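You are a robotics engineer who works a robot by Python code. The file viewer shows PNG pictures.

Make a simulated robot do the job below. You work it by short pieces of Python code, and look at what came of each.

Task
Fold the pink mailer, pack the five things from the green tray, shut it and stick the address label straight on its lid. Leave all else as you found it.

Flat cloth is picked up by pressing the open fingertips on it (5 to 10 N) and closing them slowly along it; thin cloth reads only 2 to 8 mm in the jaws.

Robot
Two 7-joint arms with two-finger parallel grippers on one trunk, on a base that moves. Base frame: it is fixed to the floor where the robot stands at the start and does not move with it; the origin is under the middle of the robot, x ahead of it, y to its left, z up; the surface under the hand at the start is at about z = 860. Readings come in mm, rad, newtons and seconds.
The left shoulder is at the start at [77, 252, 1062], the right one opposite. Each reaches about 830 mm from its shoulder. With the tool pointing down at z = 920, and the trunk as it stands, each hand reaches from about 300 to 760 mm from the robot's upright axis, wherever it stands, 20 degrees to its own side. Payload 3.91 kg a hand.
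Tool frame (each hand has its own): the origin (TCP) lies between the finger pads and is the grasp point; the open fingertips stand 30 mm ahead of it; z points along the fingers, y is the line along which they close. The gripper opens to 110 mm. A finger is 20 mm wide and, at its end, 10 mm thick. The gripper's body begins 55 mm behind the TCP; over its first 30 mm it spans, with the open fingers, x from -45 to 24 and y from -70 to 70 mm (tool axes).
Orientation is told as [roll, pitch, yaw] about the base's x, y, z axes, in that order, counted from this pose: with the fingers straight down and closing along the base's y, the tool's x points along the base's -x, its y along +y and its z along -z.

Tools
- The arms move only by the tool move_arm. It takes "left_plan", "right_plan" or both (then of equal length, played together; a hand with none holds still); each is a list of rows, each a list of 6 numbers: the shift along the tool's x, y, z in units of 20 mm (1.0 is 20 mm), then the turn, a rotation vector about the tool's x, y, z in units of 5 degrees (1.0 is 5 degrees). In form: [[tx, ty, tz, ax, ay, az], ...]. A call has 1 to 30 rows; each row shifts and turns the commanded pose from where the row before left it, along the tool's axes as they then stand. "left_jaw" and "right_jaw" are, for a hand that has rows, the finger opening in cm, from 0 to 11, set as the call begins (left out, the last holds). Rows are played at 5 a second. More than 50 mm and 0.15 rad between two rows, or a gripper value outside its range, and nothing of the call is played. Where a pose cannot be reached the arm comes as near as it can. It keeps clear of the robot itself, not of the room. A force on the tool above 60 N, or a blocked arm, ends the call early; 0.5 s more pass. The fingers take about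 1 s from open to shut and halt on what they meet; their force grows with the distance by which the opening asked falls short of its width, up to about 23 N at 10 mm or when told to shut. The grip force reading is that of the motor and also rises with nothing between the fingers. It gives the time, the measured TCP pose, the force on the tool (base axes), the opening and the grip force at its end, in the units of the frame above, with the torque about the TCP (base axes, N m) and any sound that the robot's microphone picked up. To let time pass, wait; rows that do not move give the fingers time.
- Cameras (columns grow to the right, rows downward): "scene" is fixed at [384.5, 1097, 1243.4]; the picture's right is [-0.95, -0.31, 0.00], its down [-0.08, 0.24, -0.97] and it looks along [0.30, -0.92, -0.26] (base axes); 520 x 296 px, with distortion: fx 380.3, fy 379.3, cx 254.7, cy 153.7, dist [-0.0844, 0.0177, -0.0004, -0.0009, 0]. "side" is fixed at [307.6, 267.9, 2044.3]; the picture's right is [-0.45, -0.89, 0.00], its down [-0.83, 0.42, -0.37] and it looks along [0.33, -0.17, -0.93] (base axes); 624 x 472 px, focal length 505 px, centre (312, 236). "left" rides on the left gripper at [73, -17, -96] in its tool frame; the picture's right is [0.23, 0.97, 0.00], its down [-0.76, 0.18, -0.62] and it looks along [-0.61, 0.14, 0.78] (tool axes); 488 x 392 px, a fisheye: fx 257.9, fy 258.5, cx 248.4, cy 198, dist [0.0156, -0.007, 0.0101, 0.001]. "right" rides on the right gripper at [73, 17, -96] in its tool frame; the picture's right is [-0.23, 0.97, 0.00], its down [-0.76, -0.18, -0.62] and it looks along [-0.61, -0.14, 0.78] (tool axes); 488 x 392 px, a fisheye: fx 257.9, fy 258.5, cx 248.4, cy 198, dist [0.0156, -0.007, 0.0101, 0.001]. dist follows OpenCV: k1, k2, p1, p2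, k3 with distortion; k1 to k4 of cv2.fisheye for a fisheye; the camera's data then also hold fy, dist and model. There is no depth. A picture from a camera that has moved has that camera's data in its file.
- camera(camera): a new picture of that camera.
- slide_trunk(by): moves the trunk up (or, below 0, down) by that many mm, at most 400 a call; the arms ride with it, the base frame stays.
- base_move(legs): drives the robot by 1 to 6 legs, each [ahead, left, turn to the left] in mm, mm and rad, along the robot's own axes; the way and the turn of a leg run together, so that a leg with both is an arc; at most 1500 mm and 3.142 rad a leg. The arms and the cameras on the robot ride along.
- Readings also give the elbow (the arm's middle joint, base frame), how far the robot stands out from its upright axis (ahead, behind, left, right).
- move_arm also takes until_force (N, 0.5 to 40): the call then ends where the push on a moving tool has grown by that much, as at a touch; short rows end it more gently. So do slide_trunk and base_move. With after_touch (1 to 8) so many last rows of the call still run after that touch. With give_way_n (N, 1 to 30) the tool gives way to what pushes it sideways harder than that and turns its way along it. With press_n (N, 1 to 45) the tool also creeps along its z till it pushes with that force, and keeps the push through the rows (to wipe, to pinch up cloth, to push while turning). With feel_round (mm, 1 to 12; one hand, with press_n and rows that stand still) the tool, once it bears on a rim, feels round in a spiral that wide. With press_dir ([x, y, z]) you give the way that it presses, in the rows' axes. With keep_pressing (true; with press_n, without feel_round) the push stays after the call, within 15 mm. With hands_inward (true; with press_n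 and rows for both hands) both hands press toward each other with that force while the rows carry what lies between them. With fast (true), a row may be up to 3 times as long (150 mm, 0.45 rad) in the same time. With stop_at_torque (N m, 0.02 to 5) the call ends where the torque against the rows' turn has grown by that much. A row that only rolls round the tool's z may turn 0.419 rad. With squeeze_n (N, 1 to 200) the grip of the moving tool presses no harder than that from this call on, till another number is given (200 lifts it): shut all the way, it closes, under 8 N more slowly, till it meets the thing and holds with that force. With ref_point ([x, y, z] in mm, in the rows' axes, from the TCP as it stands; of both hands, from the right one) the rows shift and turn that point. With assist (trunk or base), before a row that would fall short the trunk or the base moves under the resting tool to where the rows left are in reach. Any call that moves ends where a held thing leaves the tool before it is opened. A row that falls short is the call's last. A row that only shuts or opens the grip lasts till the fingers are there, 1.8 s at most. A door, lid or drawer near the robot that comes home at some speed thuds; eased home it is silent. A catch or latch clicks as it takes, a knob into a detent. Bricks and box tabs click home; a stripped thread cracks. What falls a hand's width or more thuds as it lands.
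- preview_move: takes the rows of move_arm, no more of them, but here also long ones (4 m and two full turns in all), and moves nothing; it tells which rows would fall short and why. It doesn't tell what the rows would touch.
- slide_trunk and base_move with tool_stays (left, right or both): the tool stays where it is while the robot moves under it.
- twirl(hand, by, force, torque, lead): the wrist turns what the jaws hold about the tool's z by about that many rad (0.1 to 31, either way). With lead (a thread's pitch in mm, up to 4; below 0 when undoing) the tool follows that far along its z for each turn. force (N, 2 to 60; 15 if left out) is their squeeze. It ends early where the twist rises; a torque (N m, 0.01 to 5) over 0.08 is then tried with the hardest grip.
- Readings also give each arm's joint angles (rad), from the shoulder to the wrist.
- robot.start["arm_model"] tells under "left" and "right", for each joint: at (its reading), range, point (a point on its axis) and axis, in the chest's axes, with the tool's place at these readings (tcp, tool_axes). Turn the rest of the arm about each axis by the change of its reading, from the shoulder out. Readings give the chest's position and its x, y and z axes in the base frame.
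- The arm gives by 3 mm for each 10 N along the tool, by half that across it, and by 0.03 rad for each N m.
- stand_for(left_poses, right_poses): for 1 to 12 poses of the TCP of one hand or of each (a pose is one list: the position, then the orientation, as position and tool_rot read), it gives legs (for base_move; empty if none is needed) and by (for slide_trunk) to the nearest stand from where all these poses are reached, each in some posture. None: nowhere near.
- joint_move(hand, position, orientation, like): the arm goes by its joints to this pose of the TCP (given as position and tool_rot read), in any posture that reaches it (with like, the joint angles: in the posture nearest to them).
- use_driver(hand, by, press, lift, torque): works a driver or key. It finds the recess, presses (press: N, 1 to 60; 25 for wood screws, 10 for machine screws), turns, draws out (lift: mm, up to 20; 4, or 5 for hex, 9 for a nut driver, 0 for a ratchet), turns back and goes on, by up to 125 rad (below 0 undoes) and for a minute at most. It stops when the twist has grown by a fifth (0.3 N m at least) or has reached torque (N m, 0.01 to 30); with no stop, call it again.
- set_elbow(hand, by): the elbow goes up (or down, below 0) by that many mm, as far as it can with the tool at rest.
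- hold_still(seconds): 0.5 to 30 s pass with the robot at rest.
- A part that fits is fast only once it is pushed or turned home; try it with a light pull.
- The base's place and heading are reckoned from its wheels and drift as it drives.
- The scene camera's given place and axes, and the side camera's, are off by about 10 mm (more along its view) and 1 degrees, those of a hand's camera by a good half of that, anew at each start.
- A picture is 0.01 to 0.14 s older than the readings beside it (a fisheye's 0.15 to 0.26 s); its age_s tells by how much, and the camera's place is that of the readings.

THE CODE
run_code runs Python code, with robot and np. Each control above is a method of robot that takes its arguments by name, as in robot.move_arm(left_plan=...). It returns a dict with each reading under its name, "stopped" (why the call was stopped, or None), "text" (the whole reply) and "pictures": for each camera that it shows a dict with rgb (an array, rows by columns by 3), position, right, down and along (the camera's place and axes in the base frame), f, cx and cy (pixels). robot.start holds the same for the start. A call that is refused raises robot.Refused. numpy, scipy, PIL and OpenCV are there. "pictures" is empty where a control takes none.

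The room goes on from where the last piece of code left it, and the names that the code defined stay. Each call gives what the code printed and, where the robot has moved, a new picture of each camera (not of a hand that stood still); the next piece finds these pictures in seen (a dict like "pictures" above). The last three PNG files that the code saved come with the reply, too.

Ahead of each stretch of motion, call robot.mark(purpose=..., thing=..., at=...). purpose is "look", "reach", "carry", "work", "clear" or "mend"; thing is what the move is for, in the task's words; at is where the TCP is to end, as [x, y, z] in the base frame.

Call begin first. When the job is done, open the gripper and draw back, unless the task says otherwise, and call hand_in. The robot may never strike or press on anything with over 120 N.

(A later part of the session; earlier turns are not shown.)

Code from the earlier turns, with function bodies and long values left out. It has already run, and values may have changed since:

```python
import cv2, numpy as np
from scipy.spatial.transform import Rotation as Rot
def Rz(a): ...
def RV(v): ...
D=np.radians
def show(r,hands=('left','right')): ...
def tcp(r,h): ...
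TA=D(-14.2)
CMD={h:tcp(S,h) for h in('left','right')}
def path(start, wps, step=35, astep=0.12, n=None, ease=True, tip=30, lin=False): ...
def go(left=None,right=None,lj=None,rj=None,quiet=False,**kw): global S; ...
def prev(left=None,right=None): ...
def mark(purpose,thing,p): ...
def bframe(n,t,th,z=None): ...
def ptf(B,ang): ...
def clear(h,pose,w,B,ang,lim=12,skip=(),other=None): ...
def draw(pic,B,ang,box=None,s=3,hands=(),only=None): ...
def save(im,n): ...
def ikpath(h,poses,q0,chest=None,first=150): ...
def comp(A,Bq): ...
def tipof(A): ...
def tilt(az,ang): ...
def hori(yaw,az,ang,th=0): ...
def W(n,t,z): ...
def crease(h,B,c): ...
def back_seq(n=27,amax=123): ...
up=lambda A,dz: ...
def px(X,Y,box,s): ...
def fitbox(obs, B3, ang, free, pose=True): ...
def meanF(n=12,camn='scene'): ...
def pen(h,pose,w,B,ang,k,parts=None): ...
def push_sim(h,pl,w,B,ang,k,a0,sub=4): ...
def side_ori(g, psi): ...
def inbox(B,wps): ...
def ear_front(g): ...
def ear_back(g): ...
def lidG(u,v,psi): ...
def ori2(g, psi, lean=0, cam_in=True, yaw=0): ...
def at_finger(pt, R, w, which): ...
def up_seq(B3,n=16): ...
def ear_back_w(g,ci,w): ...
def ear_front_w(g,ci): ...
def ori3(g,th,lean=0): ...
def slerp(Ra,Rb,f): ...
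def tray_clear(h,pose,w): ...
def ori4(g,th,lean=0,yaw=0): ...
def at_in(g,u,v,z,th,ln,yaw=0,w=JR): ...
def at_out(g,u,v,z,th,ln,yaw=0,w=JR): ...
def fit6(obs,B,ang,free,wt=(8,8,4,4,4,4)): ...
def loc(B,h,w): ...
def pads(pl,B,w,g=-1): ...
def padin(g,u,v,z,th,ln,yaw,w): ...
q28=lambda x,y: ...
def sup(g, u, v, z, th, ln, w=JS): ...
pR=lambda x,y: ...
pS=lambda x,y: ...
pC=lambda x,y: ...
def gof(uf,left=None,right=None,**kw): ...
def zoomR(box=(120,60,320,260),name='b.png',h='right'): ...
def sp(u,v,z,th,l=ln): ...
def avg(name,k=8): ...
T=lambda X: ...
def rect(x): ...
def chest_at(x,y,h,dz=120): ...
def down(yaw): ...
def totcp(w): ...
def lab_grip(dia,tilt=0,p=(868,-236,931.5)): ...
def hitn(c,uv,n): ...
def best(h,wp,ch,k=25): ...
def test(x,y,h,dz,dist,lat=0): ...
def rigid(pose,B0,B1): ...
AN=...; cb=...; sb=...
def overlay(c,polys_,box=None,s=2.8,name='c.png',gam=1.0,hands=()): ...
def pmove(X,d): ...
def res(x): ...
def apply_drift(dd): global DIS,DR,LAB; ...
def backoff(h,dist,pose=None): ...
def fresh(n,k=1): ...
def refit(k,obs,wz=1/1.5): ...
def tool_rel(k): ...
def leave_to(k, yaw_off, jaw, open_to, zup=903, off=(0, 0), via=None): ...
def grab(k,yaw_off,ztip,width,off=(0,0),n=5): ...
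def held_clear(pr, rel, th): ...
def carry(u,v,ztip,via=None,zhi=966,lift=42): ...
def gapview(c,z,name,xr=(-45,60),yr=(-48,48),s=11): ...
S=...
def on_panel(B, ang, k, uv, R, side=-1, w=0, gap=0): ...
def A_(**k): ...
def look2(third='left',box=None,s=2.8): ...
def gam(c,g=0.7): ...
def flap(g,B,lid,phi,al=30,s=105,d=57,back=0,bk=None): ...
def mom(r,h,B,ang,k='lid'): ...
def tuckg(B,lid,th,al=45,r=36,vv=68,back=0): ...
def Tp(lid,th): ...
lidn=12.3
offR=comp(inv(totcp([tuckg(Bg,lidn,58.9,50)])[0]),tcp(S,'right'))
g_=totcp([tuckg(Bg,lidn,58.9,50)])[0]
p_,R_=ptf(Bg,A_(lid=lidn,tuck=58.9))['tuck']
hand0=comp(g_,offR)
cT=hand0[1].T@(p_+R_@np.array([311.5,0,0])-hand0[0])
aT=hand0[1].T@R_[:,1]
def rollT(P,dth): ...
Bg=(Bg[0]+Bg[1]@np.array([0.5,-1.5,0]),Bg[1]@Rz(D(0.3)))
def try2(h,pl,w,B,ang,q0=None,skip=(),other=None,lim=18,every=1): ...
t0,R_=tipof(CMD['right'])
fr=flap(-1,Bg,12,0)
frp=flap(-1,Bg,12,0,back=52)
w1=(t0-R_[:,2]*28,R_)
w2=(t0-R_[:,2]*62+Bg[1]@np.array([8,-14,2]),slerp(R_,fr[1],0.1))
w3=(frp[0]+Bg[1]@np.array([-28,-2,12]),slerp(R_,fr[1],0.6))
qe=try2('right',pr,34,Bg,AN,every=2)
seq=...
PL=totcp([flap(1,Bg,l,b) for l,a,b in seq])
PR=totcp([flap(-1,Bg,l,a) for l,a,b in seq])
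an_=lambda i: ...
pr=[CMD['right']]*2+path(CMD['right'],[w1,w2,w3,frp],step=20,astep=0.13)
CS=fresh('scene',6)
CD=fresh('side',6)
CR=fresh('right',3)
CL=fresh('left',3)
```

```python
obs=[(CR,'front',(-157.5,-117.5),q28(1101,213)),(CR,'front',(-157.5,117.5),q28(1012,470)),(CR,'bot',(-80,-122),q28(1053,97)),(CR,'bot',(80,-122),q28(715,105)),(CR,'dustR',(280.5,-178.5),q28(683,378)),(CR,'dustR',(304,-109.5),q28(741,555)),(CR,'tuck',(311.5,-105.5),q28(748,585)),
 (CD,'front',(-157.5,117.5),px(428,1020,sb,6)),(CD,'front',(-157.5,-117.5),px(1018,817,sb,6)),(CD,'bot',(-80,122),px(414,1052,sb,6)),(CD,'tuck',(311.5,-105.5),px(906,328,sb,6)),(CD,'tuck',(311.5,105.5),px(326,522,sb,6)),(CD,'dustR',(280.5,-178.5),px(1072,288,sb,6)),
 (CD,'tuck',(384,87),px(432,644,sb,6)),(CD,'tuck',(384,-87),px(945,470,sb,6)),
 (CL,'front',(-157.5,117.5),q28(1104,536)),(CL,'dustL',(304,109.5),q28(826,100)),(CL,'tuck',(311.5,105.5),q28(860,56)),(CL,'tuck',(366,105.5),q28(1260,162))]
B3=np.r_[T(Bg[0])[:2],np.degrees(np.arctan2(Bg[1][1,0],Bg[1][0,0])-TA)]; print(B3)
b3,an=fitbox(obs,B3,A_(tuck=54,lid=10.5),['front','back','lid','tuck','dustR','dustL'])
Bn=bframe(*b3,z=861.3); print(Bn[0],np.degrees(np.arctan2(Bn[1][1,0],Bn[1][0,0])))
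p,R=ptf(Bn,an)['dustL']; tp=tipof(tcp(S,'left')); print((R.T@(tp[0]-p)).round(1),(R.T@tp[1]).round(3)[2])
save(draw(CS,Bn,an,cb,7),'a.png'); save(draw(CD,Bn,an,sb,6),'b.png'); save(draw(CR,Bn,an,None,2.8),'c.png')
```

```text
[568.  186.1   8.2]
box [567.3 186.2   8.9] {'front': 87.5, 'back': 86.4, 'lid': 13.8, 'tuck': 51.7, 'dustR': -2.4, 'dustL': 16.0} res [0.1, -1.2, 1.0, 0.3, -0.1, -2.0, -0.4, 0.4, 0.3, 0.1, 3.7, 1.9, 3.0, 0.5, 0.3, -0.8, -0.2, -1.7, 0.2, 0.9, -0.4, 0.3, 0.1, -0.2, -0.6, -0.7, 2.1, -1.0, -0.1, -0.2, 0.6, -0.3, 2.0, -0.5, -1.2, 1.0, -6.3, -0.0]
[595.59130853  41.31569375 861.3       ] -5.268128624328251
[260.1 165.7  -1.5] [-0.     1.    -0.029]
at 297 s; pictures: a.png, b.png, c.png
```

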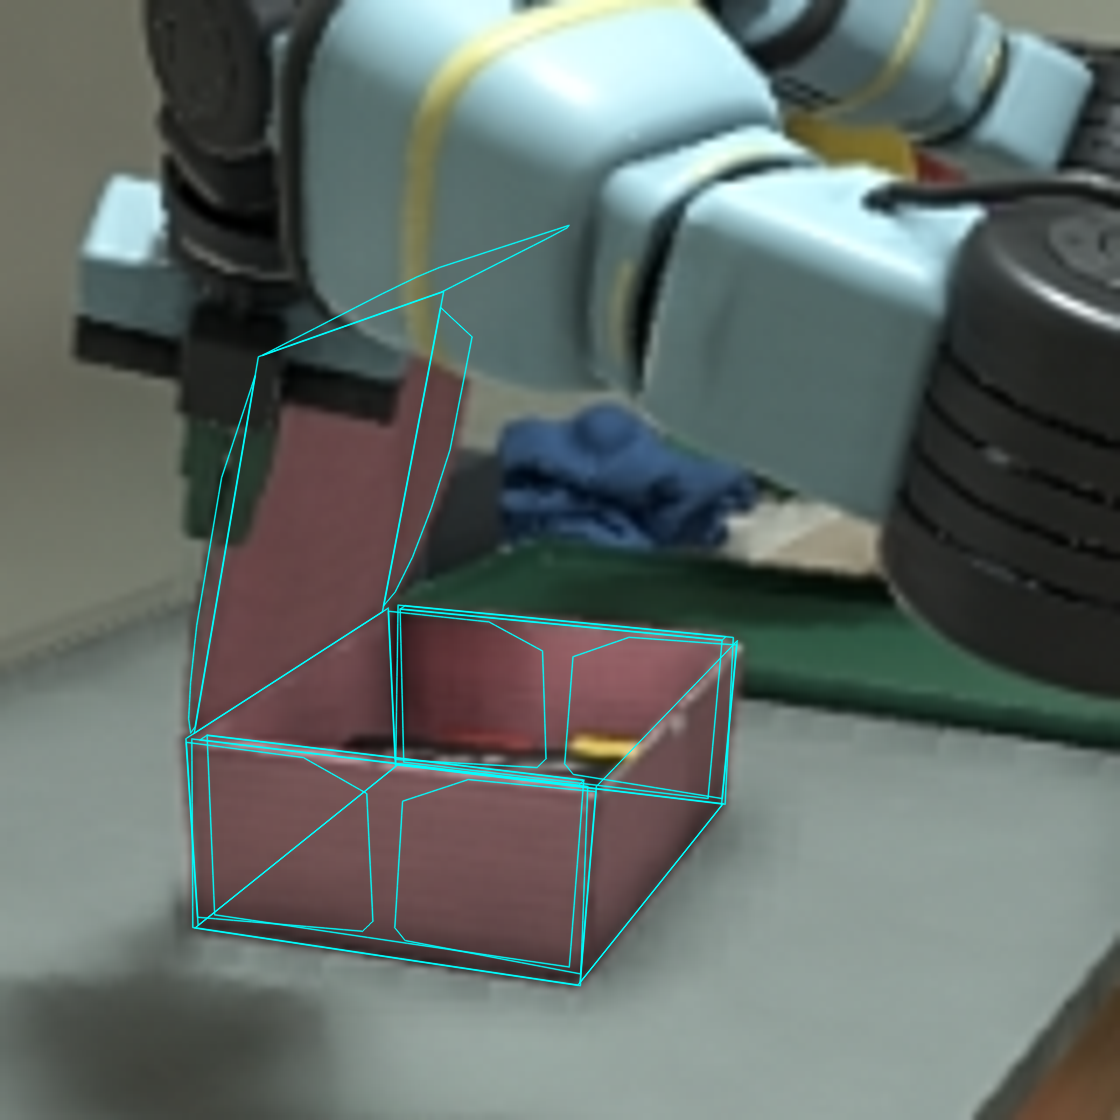

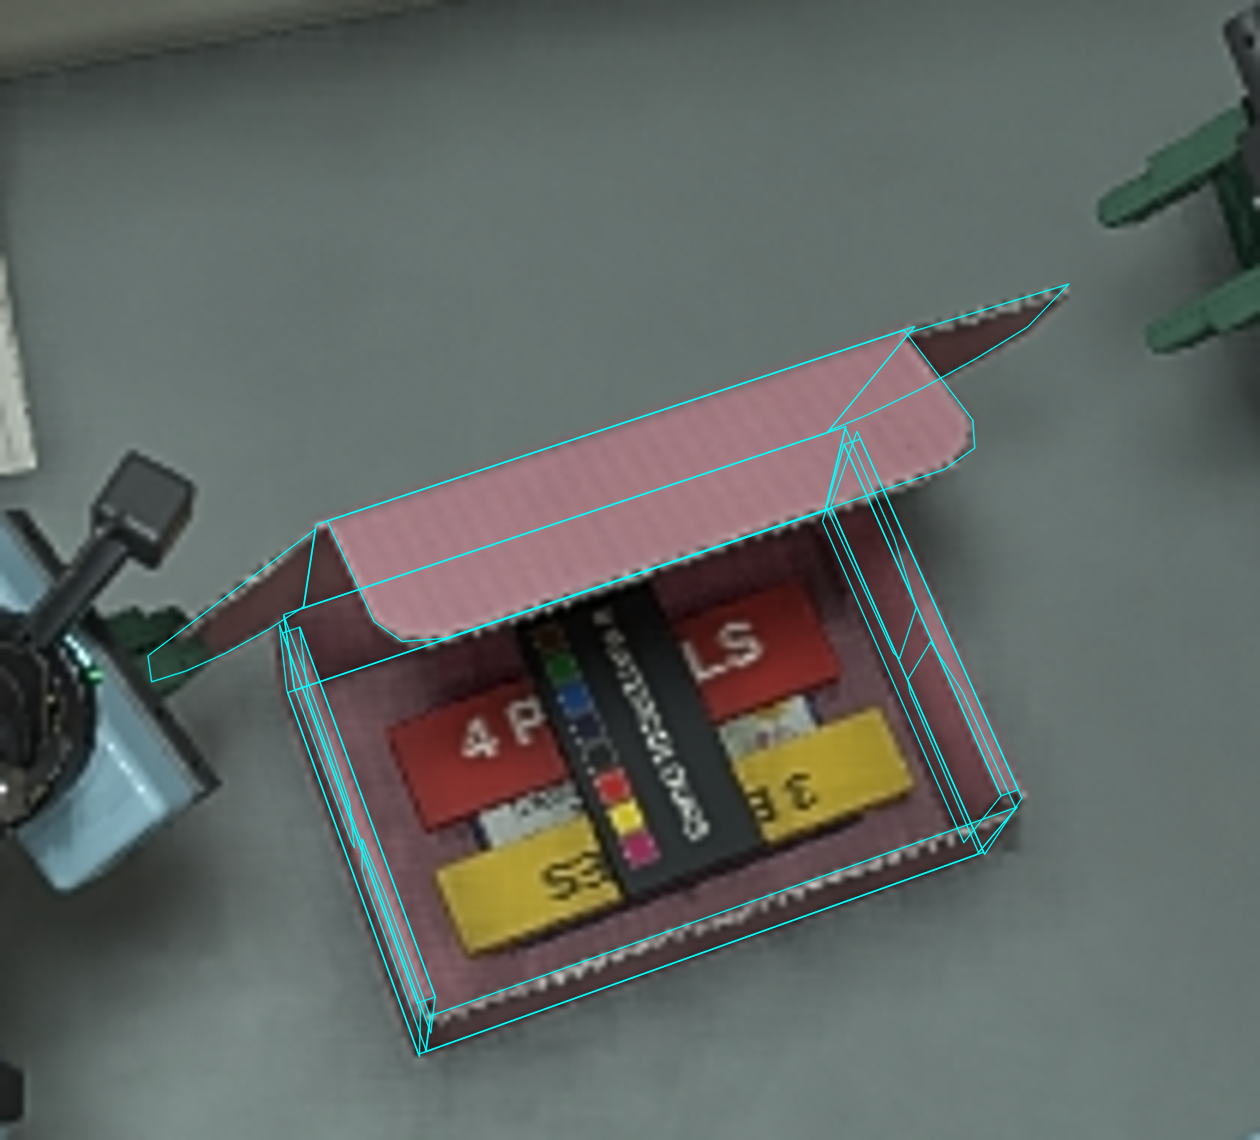

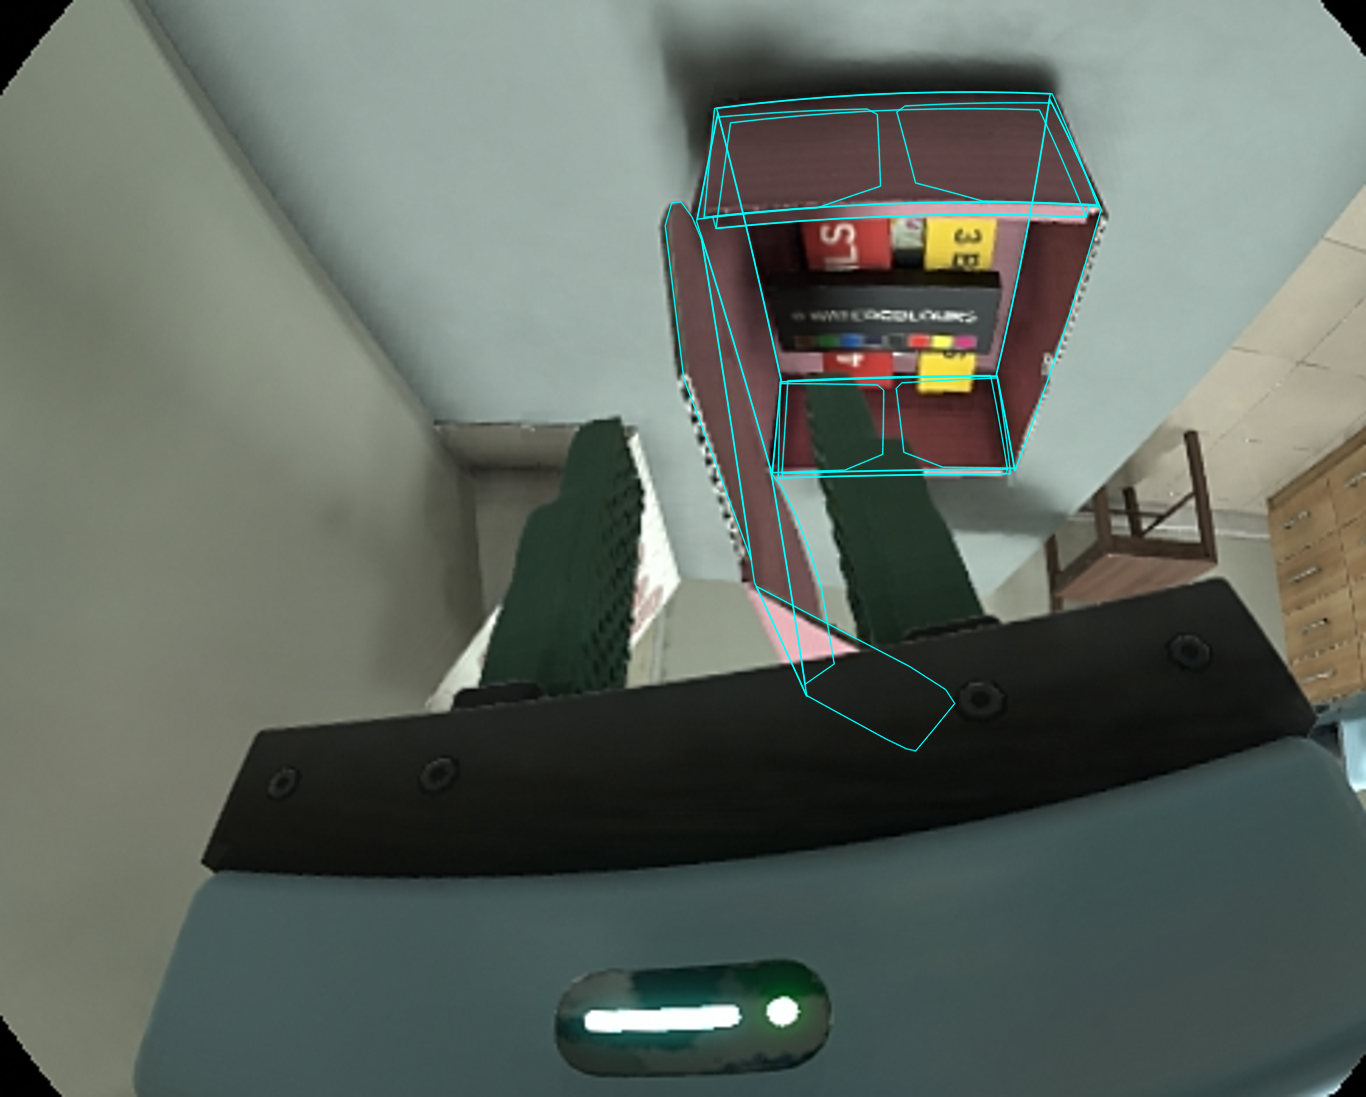

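```python
Bg=bframe(567.3,186.2,8.8,z=861.3); BK=86.8; AN.update(front=87,back=BK,lid=13.4,tuck=52,dustR=-2.2,dustL=16)
fr=flap(-1,Bg,13.4,-2.2,s=103.5,d=56)
pr=path(CMD['right'],[flap(-1,Bg,13.4,-2.2,s=103.5,d=56,back=30),fr],step=14)
mark('reach','right dust flap of the pink mailer',pr[-1][0])
go(right=pr,rj=24,quiet=True)
c_=fresh('right',2); save(draw(c_,Bg,AN,None,2.8),'a.png')
p,R=ptf(Bg,AN)['dustR']; tp=tipof(tcp(S,'right')); print((R.T@(tp[0]-p)).round(1),(R.T@tp[1]).round(3)[2])
go(right=[CMD['right']]*3,rj=0); show(S,('left',))
save(draw(fresh('side',2),Bg,AN,sb,6),'b.png'); save(draw(fresh('right',2),Bg,AN,None,2.8),'c.png')
```

```text
[ 259.8 -165.8    1.3] [-0.002  1.    -0.005]
right off plan [-0.5 -0.5  0. ] 1.07
t 300.3 stopped None
  right [ 640.9 -144.6 1067.1] [-12.7 -29.   92.4] F [1.7, 0.4, 2.8] T [0.02, -0.2, -0.17] w 2.1 g 22.9 q [ 2.04  0.64 -1.1   1.33  1.68 -1.5  -0.85]
  > right joints allow a turn about the tool's z of: [3.84, -2.094]
  > stops so far: 1
t 300.3 stopped None
  left [ 653.8  214.2 1063. ] [-13.2  31.3  94.7] F [-1.0, 0.3, 0.3] T [0.15, -0.02, -0.11] w 2.1 g 22.6 q [ 2.12  0.61 -1.29  1.3  -1.4   1.33 -0.75]
  > right joints allow a turn about the tool's z of: [3.84, -2.094]
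  > stops so far: 1
at 300 s; pictures: scene, right, side, a.png, b.png, c.png
```

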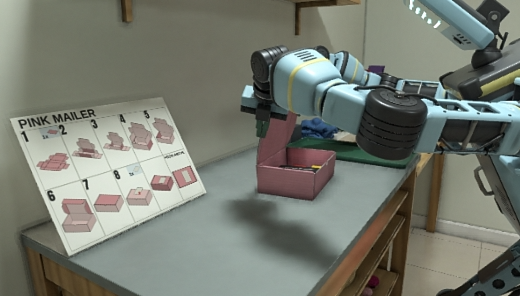

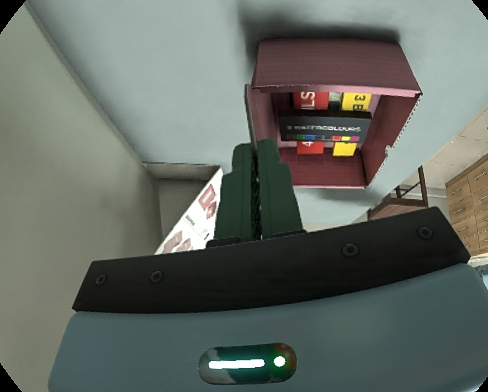

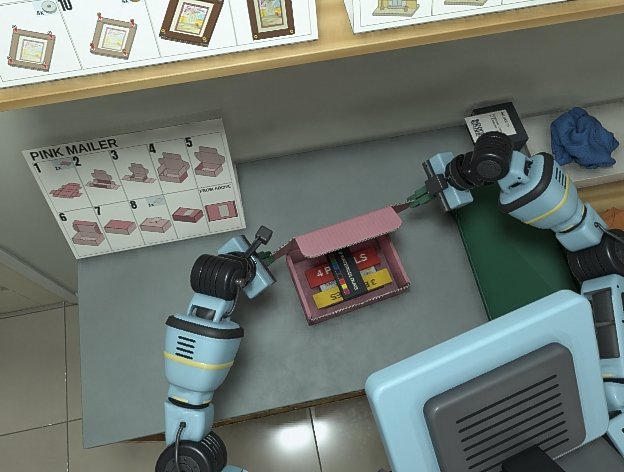

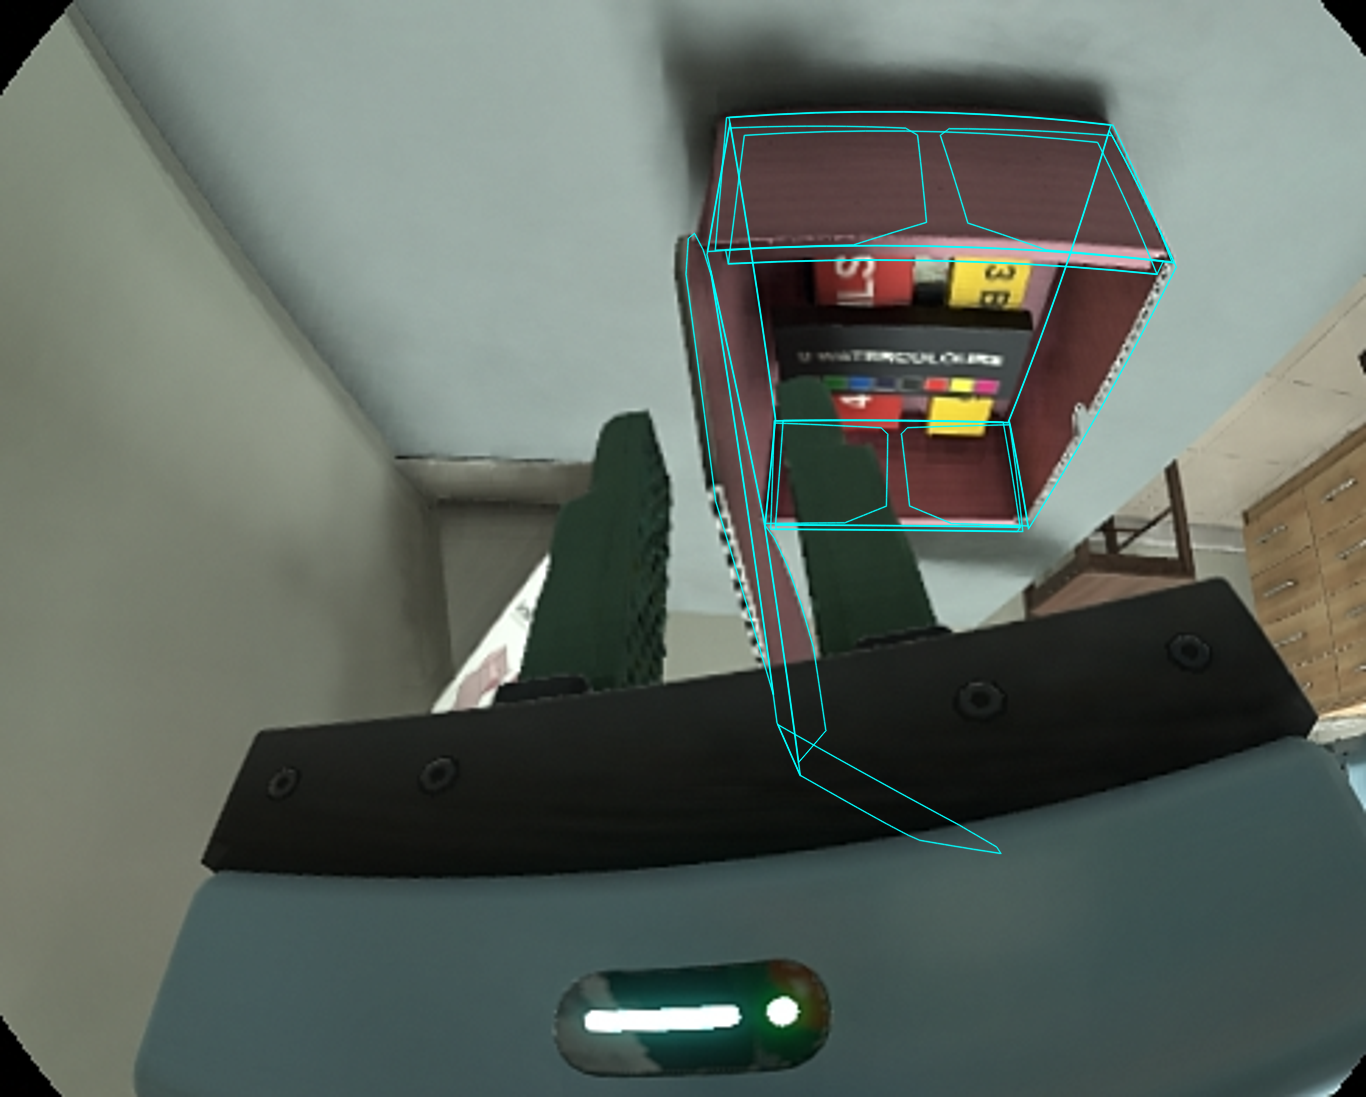

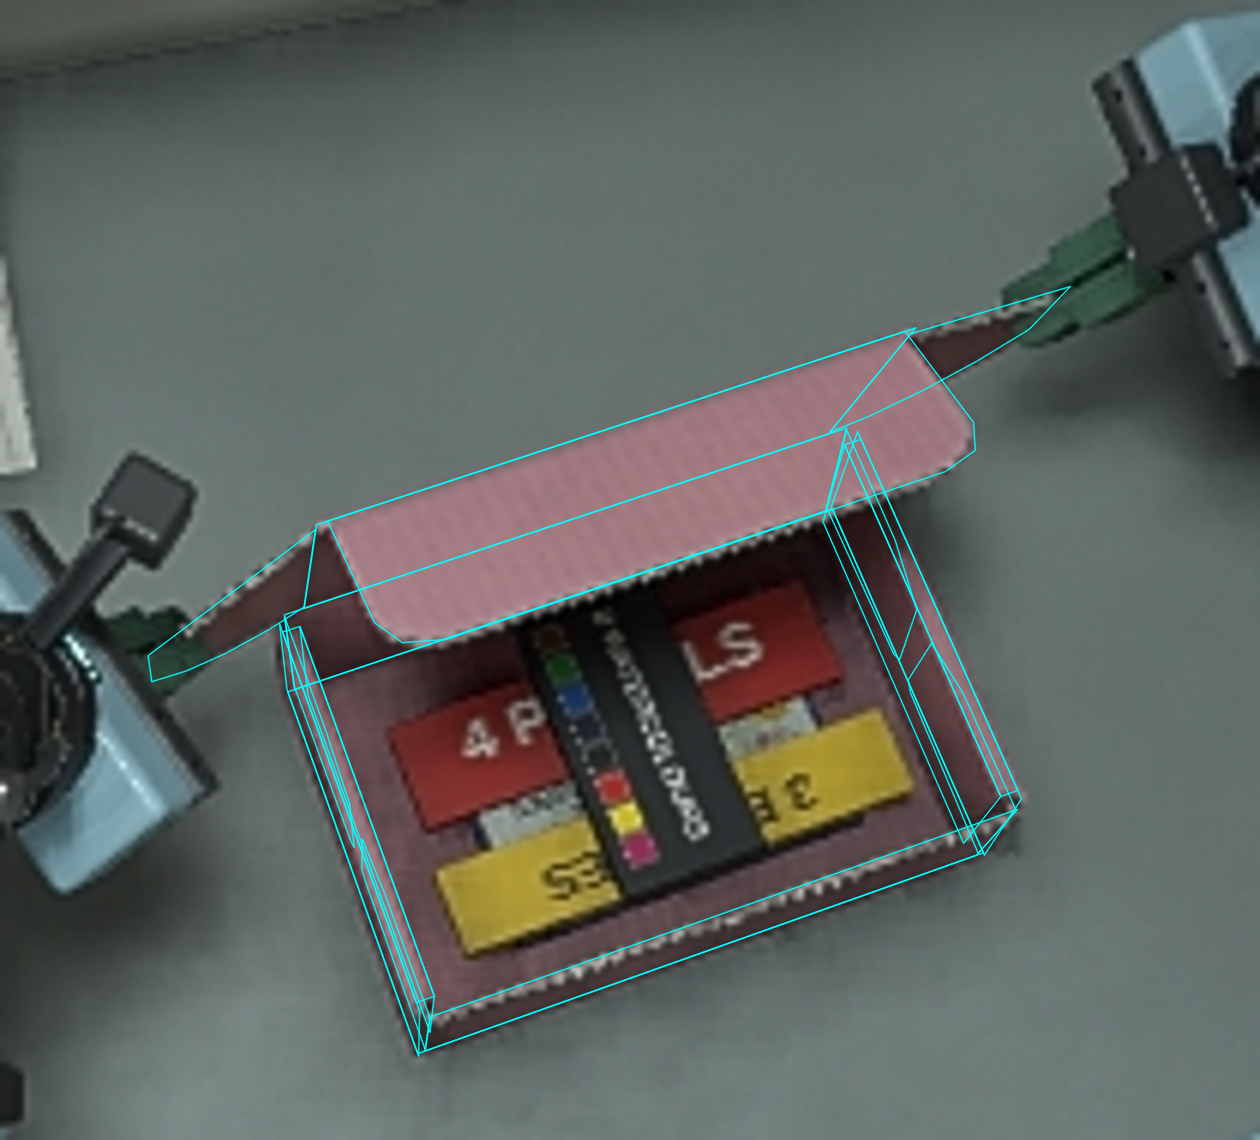

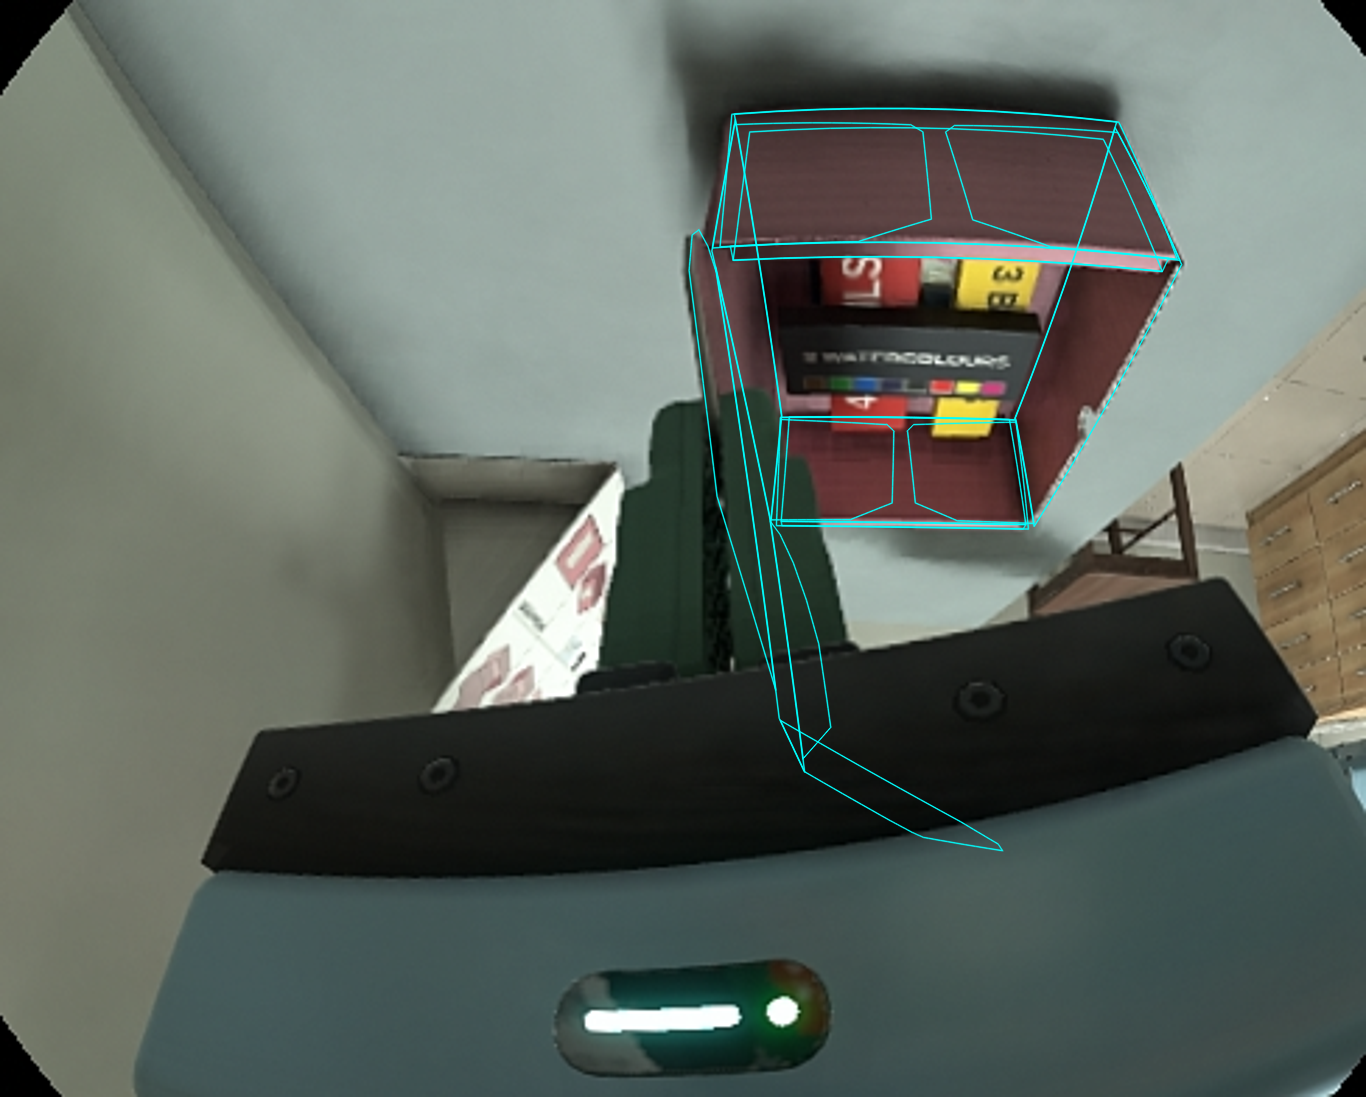

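```python
GP={}
for h,g,k in(('left',1,'dustL'),('right',-1,'dustR')):
    p,R=ptf(Bg,AN)[k]; tp=tipof(tcp(S,h)); q=R.T@(tp[0]-p); Rl=R.T@tp[1]
    GP[h]=dict(g=g,s=q[0]-157,d=g*q[1]-109.5,al=np.degrees(np.arctan2(-g*Rl[1,2],-Rl[0,2])),e=tcp(S,h)[0]-CMD[h][0]); print(h,GP[h],q[2].round(1),Rl[2].round(3))
GP['left']['e']=np.array([0.3,-0.5,-1.0]); GP['right']['e']=np.array([-0.3,0,-0.8])
def FP(h,lid,phi,B=None,back=0):
    G=GP[h]; p,R=totcp([flap(G['g'],Bg if B is None else B,lid,phi,al=G['al'],s=G['s'],d=G['d'],back=back)])[0]; return (p-G['e'],R)
def blend(h,pl,P0,n=6):
    dp=CMD[h][0]-P0[0]; dR=CMD[h][1]@P0[1].T; rv=Rot.from_matrix(dR).as_rotvec()
    return [(p+dp*max(0,1-(i+1)/n),RV(rv*max(0,1-(i+1)/n))@R) for i,(p,R) in enumerate(pl)]
w=np.array([.3,.65]+[1]*11+[.7,.3]); f=np.cumsum(w)/w.sum()
lids=np.interp(f,[0,.35,.85,1],[13.4,6.5,6.5,7.5]); phR=-2.2+f*(95+2.2); phL=16+f*(95-16)
PL=blend('left',[FP('left',l,a) for l,a in zip(lids,phL)],FP('left',13.4,16)); PR=blend('right',[FP('right',l,a) for l,a in zip(lids,phR)],FP('right',13.4,-2.2))
an_=lambda i:A_(lid=lids[i],dustR=phR[i],dustL=phL[i])
try2('right',PR,2.4,Bg,an_,skip=(('dustR','f'),),other=lambda i:('left',PL[i],2.4),every=7)
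try2('left',PL,2.4,Bg,an_,skip=(('dustL','f'),),every=7)
l2=[9,12,16,20,24,28,32,35,38,40,42,44]
PL2=[FP('left',l,95) for l in l2]; PR2=[FP('right',l,95) for l in l2]
r=prev(left=PL+PL2,right=PR+PR2)
```

```text
left {'g': 1, 's': np.float64(103.03470743345167), 'd': np.float64(56.14019965934406), 'al': np.float64(29.038203444468973), 'e': array([ 0. , -1.6, -0.2])} -1.2 [ 0.001  1.    -0.028]
right {'g': -1, 's': np.float64(103.57311320646863), 'd': np.float64(56.455421548142965), 'al': np.float64(29.871804783698725), 'e': array([-0.58835276, -0.36207272,  0.00457245])} 0.0 [ 0.002  1.    -0.018]
0 [ 658.   33. 1041.] [ 2.   0.6 -1.1  1.3  1.7 -1.5 -0.8] 0.0 0.51 el [ 445. -287. 1112.] []
7 [ 624.   47. 1041.] [ 2.1  0.7 -1.3  1.8  1.4 -1.4  0.4] 0.0 0.63 el [ 435. -311. 1132.] []
14 [ 603.   86. 1039.] [ 2.3  0.5 -1.6  1.8  1.2 -1.6  1.5] 0.0 0.43 el [ 447. -229. 1191.] [(5, 'tuck', 'blk'), (10, 'tuck', 'body')]
0 [ 591.  356. 1038.] [ 2.1  0.6 -1.3  1.3 -1.4  1.3 -0.7] 0.0 0.68 el [ 227.  540. 1130.] []
7 [ 575.  328. 1040.] [ 2.2  0.6 -1.4  1.6 -1.7  1.3  0.3] 0.0 0.7 el [ 223.  542. 1147.] []
14 [ 570.  293. 1039.] [ 2.3  0.5 -1.6  1.7 -1.9  1.5  1.2] 0.0 0.56 el [ 254.  498. 1185.] [(15, 'tuck', 'body')]
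every row is in reach
at 300 s; pictures: scene, side
```

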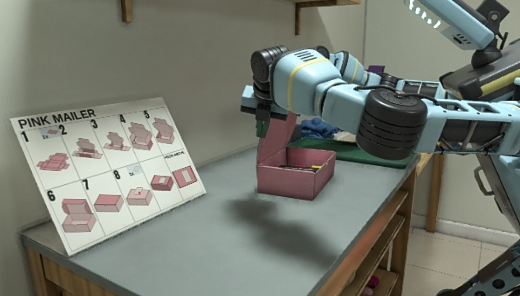

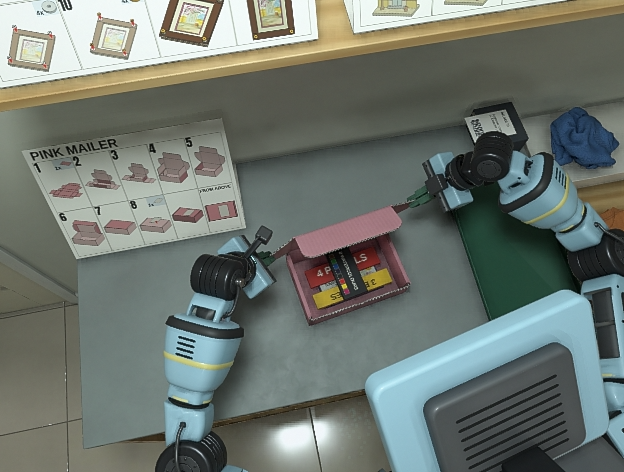

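```python
mark('work','dust flaps of the pink mailer',PR[-1][0])
go(left=PL,right=PR); AN.update(lid=7.5,dustL=95,dustR=95)
print(S['left_elbow'],S['right_elbow'])
CS=fresh('scene',4); CD=fresh('side',4); CR=fresh('right',2); CL=fresh('left',2)
save(draw(CL,Bg,AN,None,2.8),'a.png'); save(draw(CS,Bg,AN,cb,7),'b.png'); save(draw(CR,Bg,AN,None,2.8),'c.png')
```

```text
left off plan [0.7 1.2 0.2] 0.17
right off plan [-2.7 -0.4 -0.8] 0.64
t 303.8 stopped None
  left [ 609.5  145.4 1064. ] [  0.3  33.4 179.8] F [-0.2, -0.1, -1.1] T [0.13, 0.08, 0.01] w 2.1 g 23.4 q [ 2.28  0.46 -1.49  1.67 -1.92  1.5   1.18]
  right [ 586.2  -61.4 1063.1] [  0.4 -34.7 -11. ] F [-0.3, -1.0, 0.4] T [-0.02, 0.01, 0.01] w 2.0 g 23.0 q [ 2.16  0.45 -1.33  1.77  1.08 -1.76  1.41]
  > left joints allow a turn about the tool's z of: [4.189, -2.094]
  > right joints allow a turn about the tool's z of: [1.745, -4.538]
  > stops so far: 1
[374.6, 415.7, 1171.7] [387.7, -325.2, 1139.9]
at 304 s; pictures: scene, right, left, side, a.png, b.png, c.png
```

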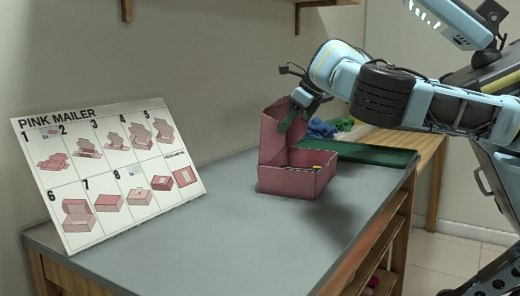

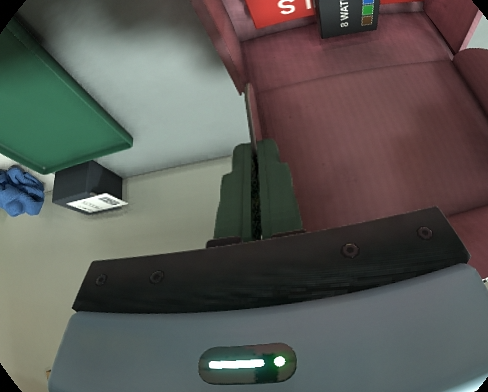

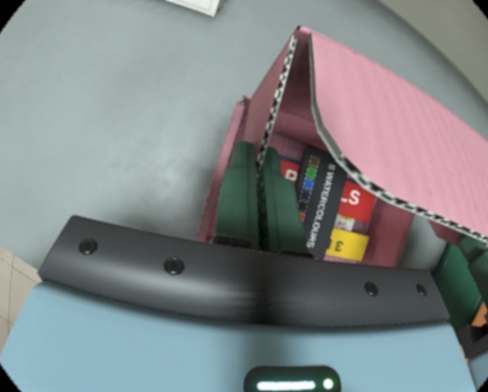

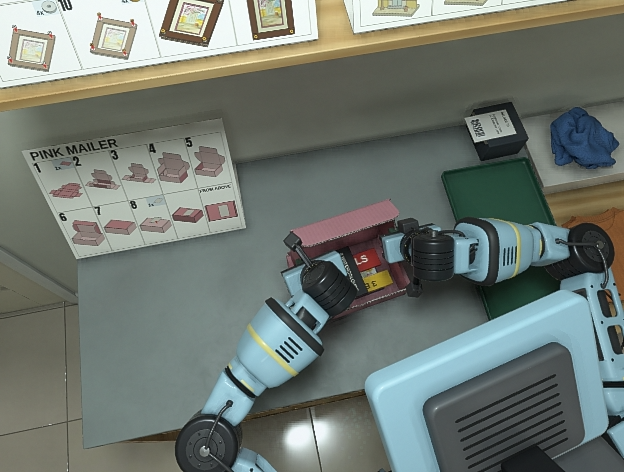

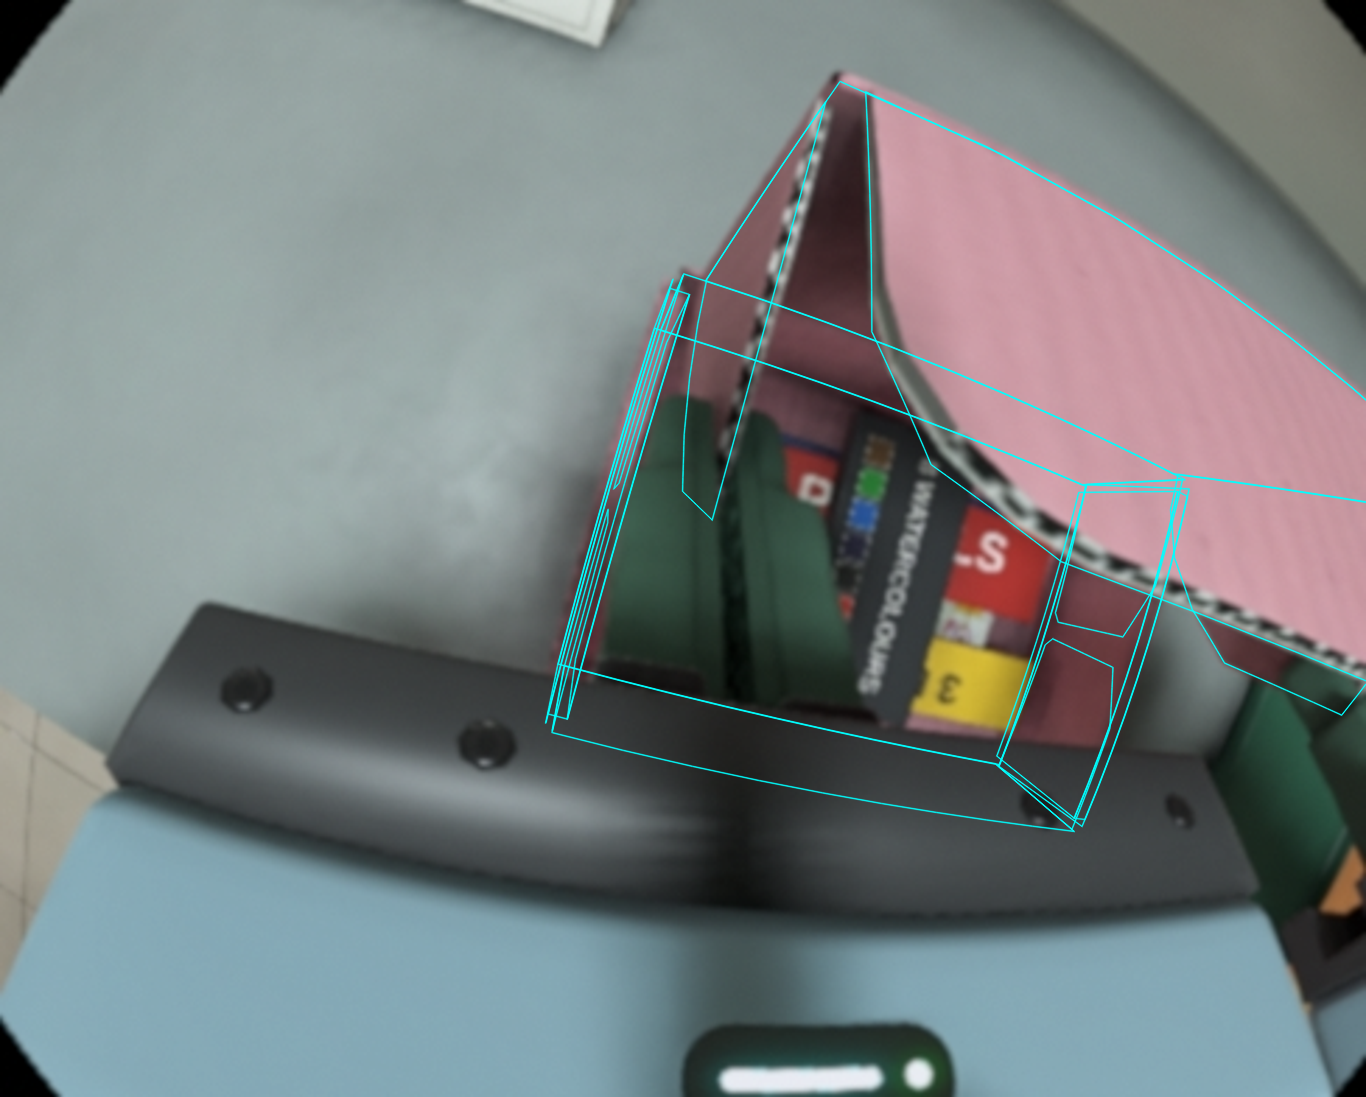

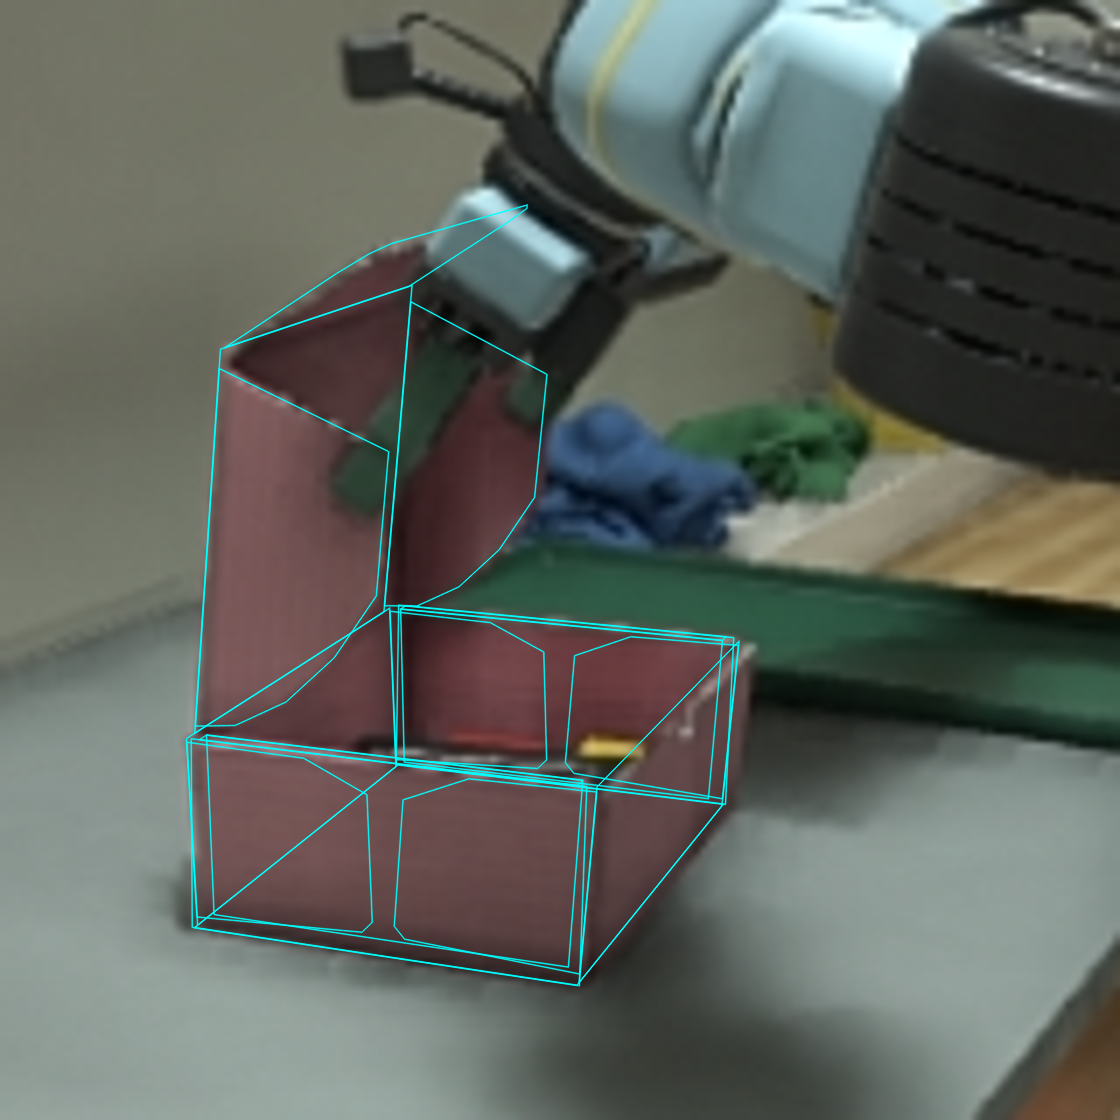

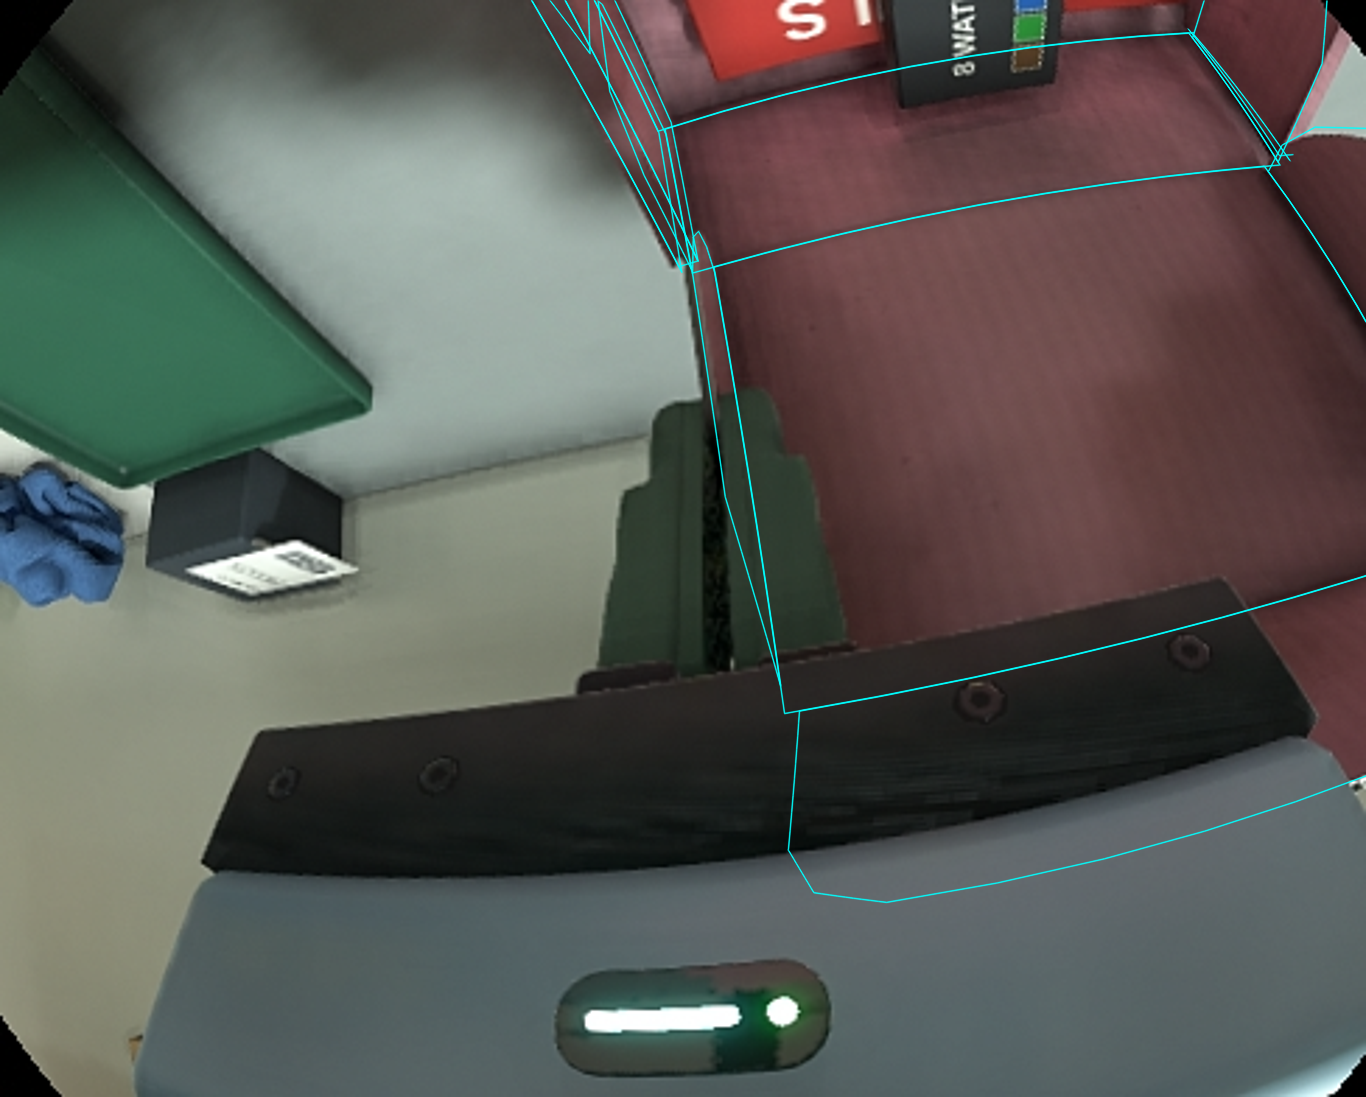

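```python
l2=[8.5,11,14.5,18,22,26,30,34,38,41,43,44]
PL2=[FP('left',l,95) for l in l2]; PR2=[FP('right',l,95) for l in l2]
an_=lambda i:A_(lid=l2[i])
try2('right',PR2,2.4,Bg,an_,skip=(('dustR','f'),),other=lambda i:('left',PL2[i],2.4),every=11)
try2('left',PL2,2.4,Bg,an_,skip=(('dustL','f'),),every=11)
mark('work','lid of the pink mailer',PR2[-1][0])
go(left=PL2,right=PR2); AN.update(lid=44)
print(S['left_elbow'],S['right_elbow'],mom(S,'left',Bg,AN),mom(S,'right',Bg,AN))
CS=fresh('scene',4); CD=fresh('side',4); CR=fresh('right',2); CL=fresh('left',2)
save(draw(CL,Bg,AN,None,2.8),'a.png'); save(draw(CS,Bg,AN,cb,7),'b.png'); save(draw(CR,Bg,AN,None,2.8),'c.png')
```

```text
0 [ 601.   86. 1038.] [ 2.2  0.5 -1.4  1.8  1.1 -1.7  1.4] 0.0 0.31 el [ 454. -226. 1154.] [(5, 'tuck', 'blk'), (10, 'tuck', 'body')]
11 [557.  79. 982.] [ 2.   0.5 -1.7  2.2  0.3 -1.9  1.8] 0.0 0.15 el [ 456. -232. 1089.] [(4, 'tuck', 'blk'), (10, 'tuck', 'body')]
0 [ 569.  293. 1038.] [ 2.3  0.5 -1.5  1.7 -1.9  1.5  1.2] 0.0 0.53 el [ 254.  500. 1174.] [(15, 'tuck', 'body')]
11 [525. 286. 982.] [ 2.2  0.6 -1.8  2.2 -2.9  1.5  1.8] 2.6 0.0 el [ 234.  533. 1126.] [(14, 'tuck', 'body')]
left off plan [-0.1 -1.5  0.2] 0.28
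right off plan [-2.3 -1.2 -1. ] 0.55
t 307.0 stopped None
  left [550.4 148.4 992.2] [   9.5   69.3 -172.5] F [0.7, -0.7, -2.7] T [0.29, 0.06, 0.06] w 2.1 g 23.0 q [ 2.22  0.58 -1.88  2.23 -2.85  1.49  1.87]
  right [528.8 -56.9 990.6] [ 10.2 -70.8 -18.7] F [0.9, 1.6, 3.3] T [-0.08, 0.11, 0.11] w 2.0 g 22.6 q [ 2.03  0.49 -1.7   2.24  0.24 -1.86  1.84]
  > left joints allow a turn about the tool's z of: [5.585, -1.047]
  > right joints allow a turn about the tool's z of: [2.618, -3.491]
  > stops so far: 1
[357.3, 458.5, 1136.7] [384.6, -336.6, 1083.5] (-0.246, [0.7, -0.7, -2.7], [0.29, 0.06, 0.06]) (0.604, [0.9, 1.6, 3.3], [-0.08, 0.11, 0.11])
at 307 s; pictures: scene, right, left, side, a.png, b.png, c.png
```

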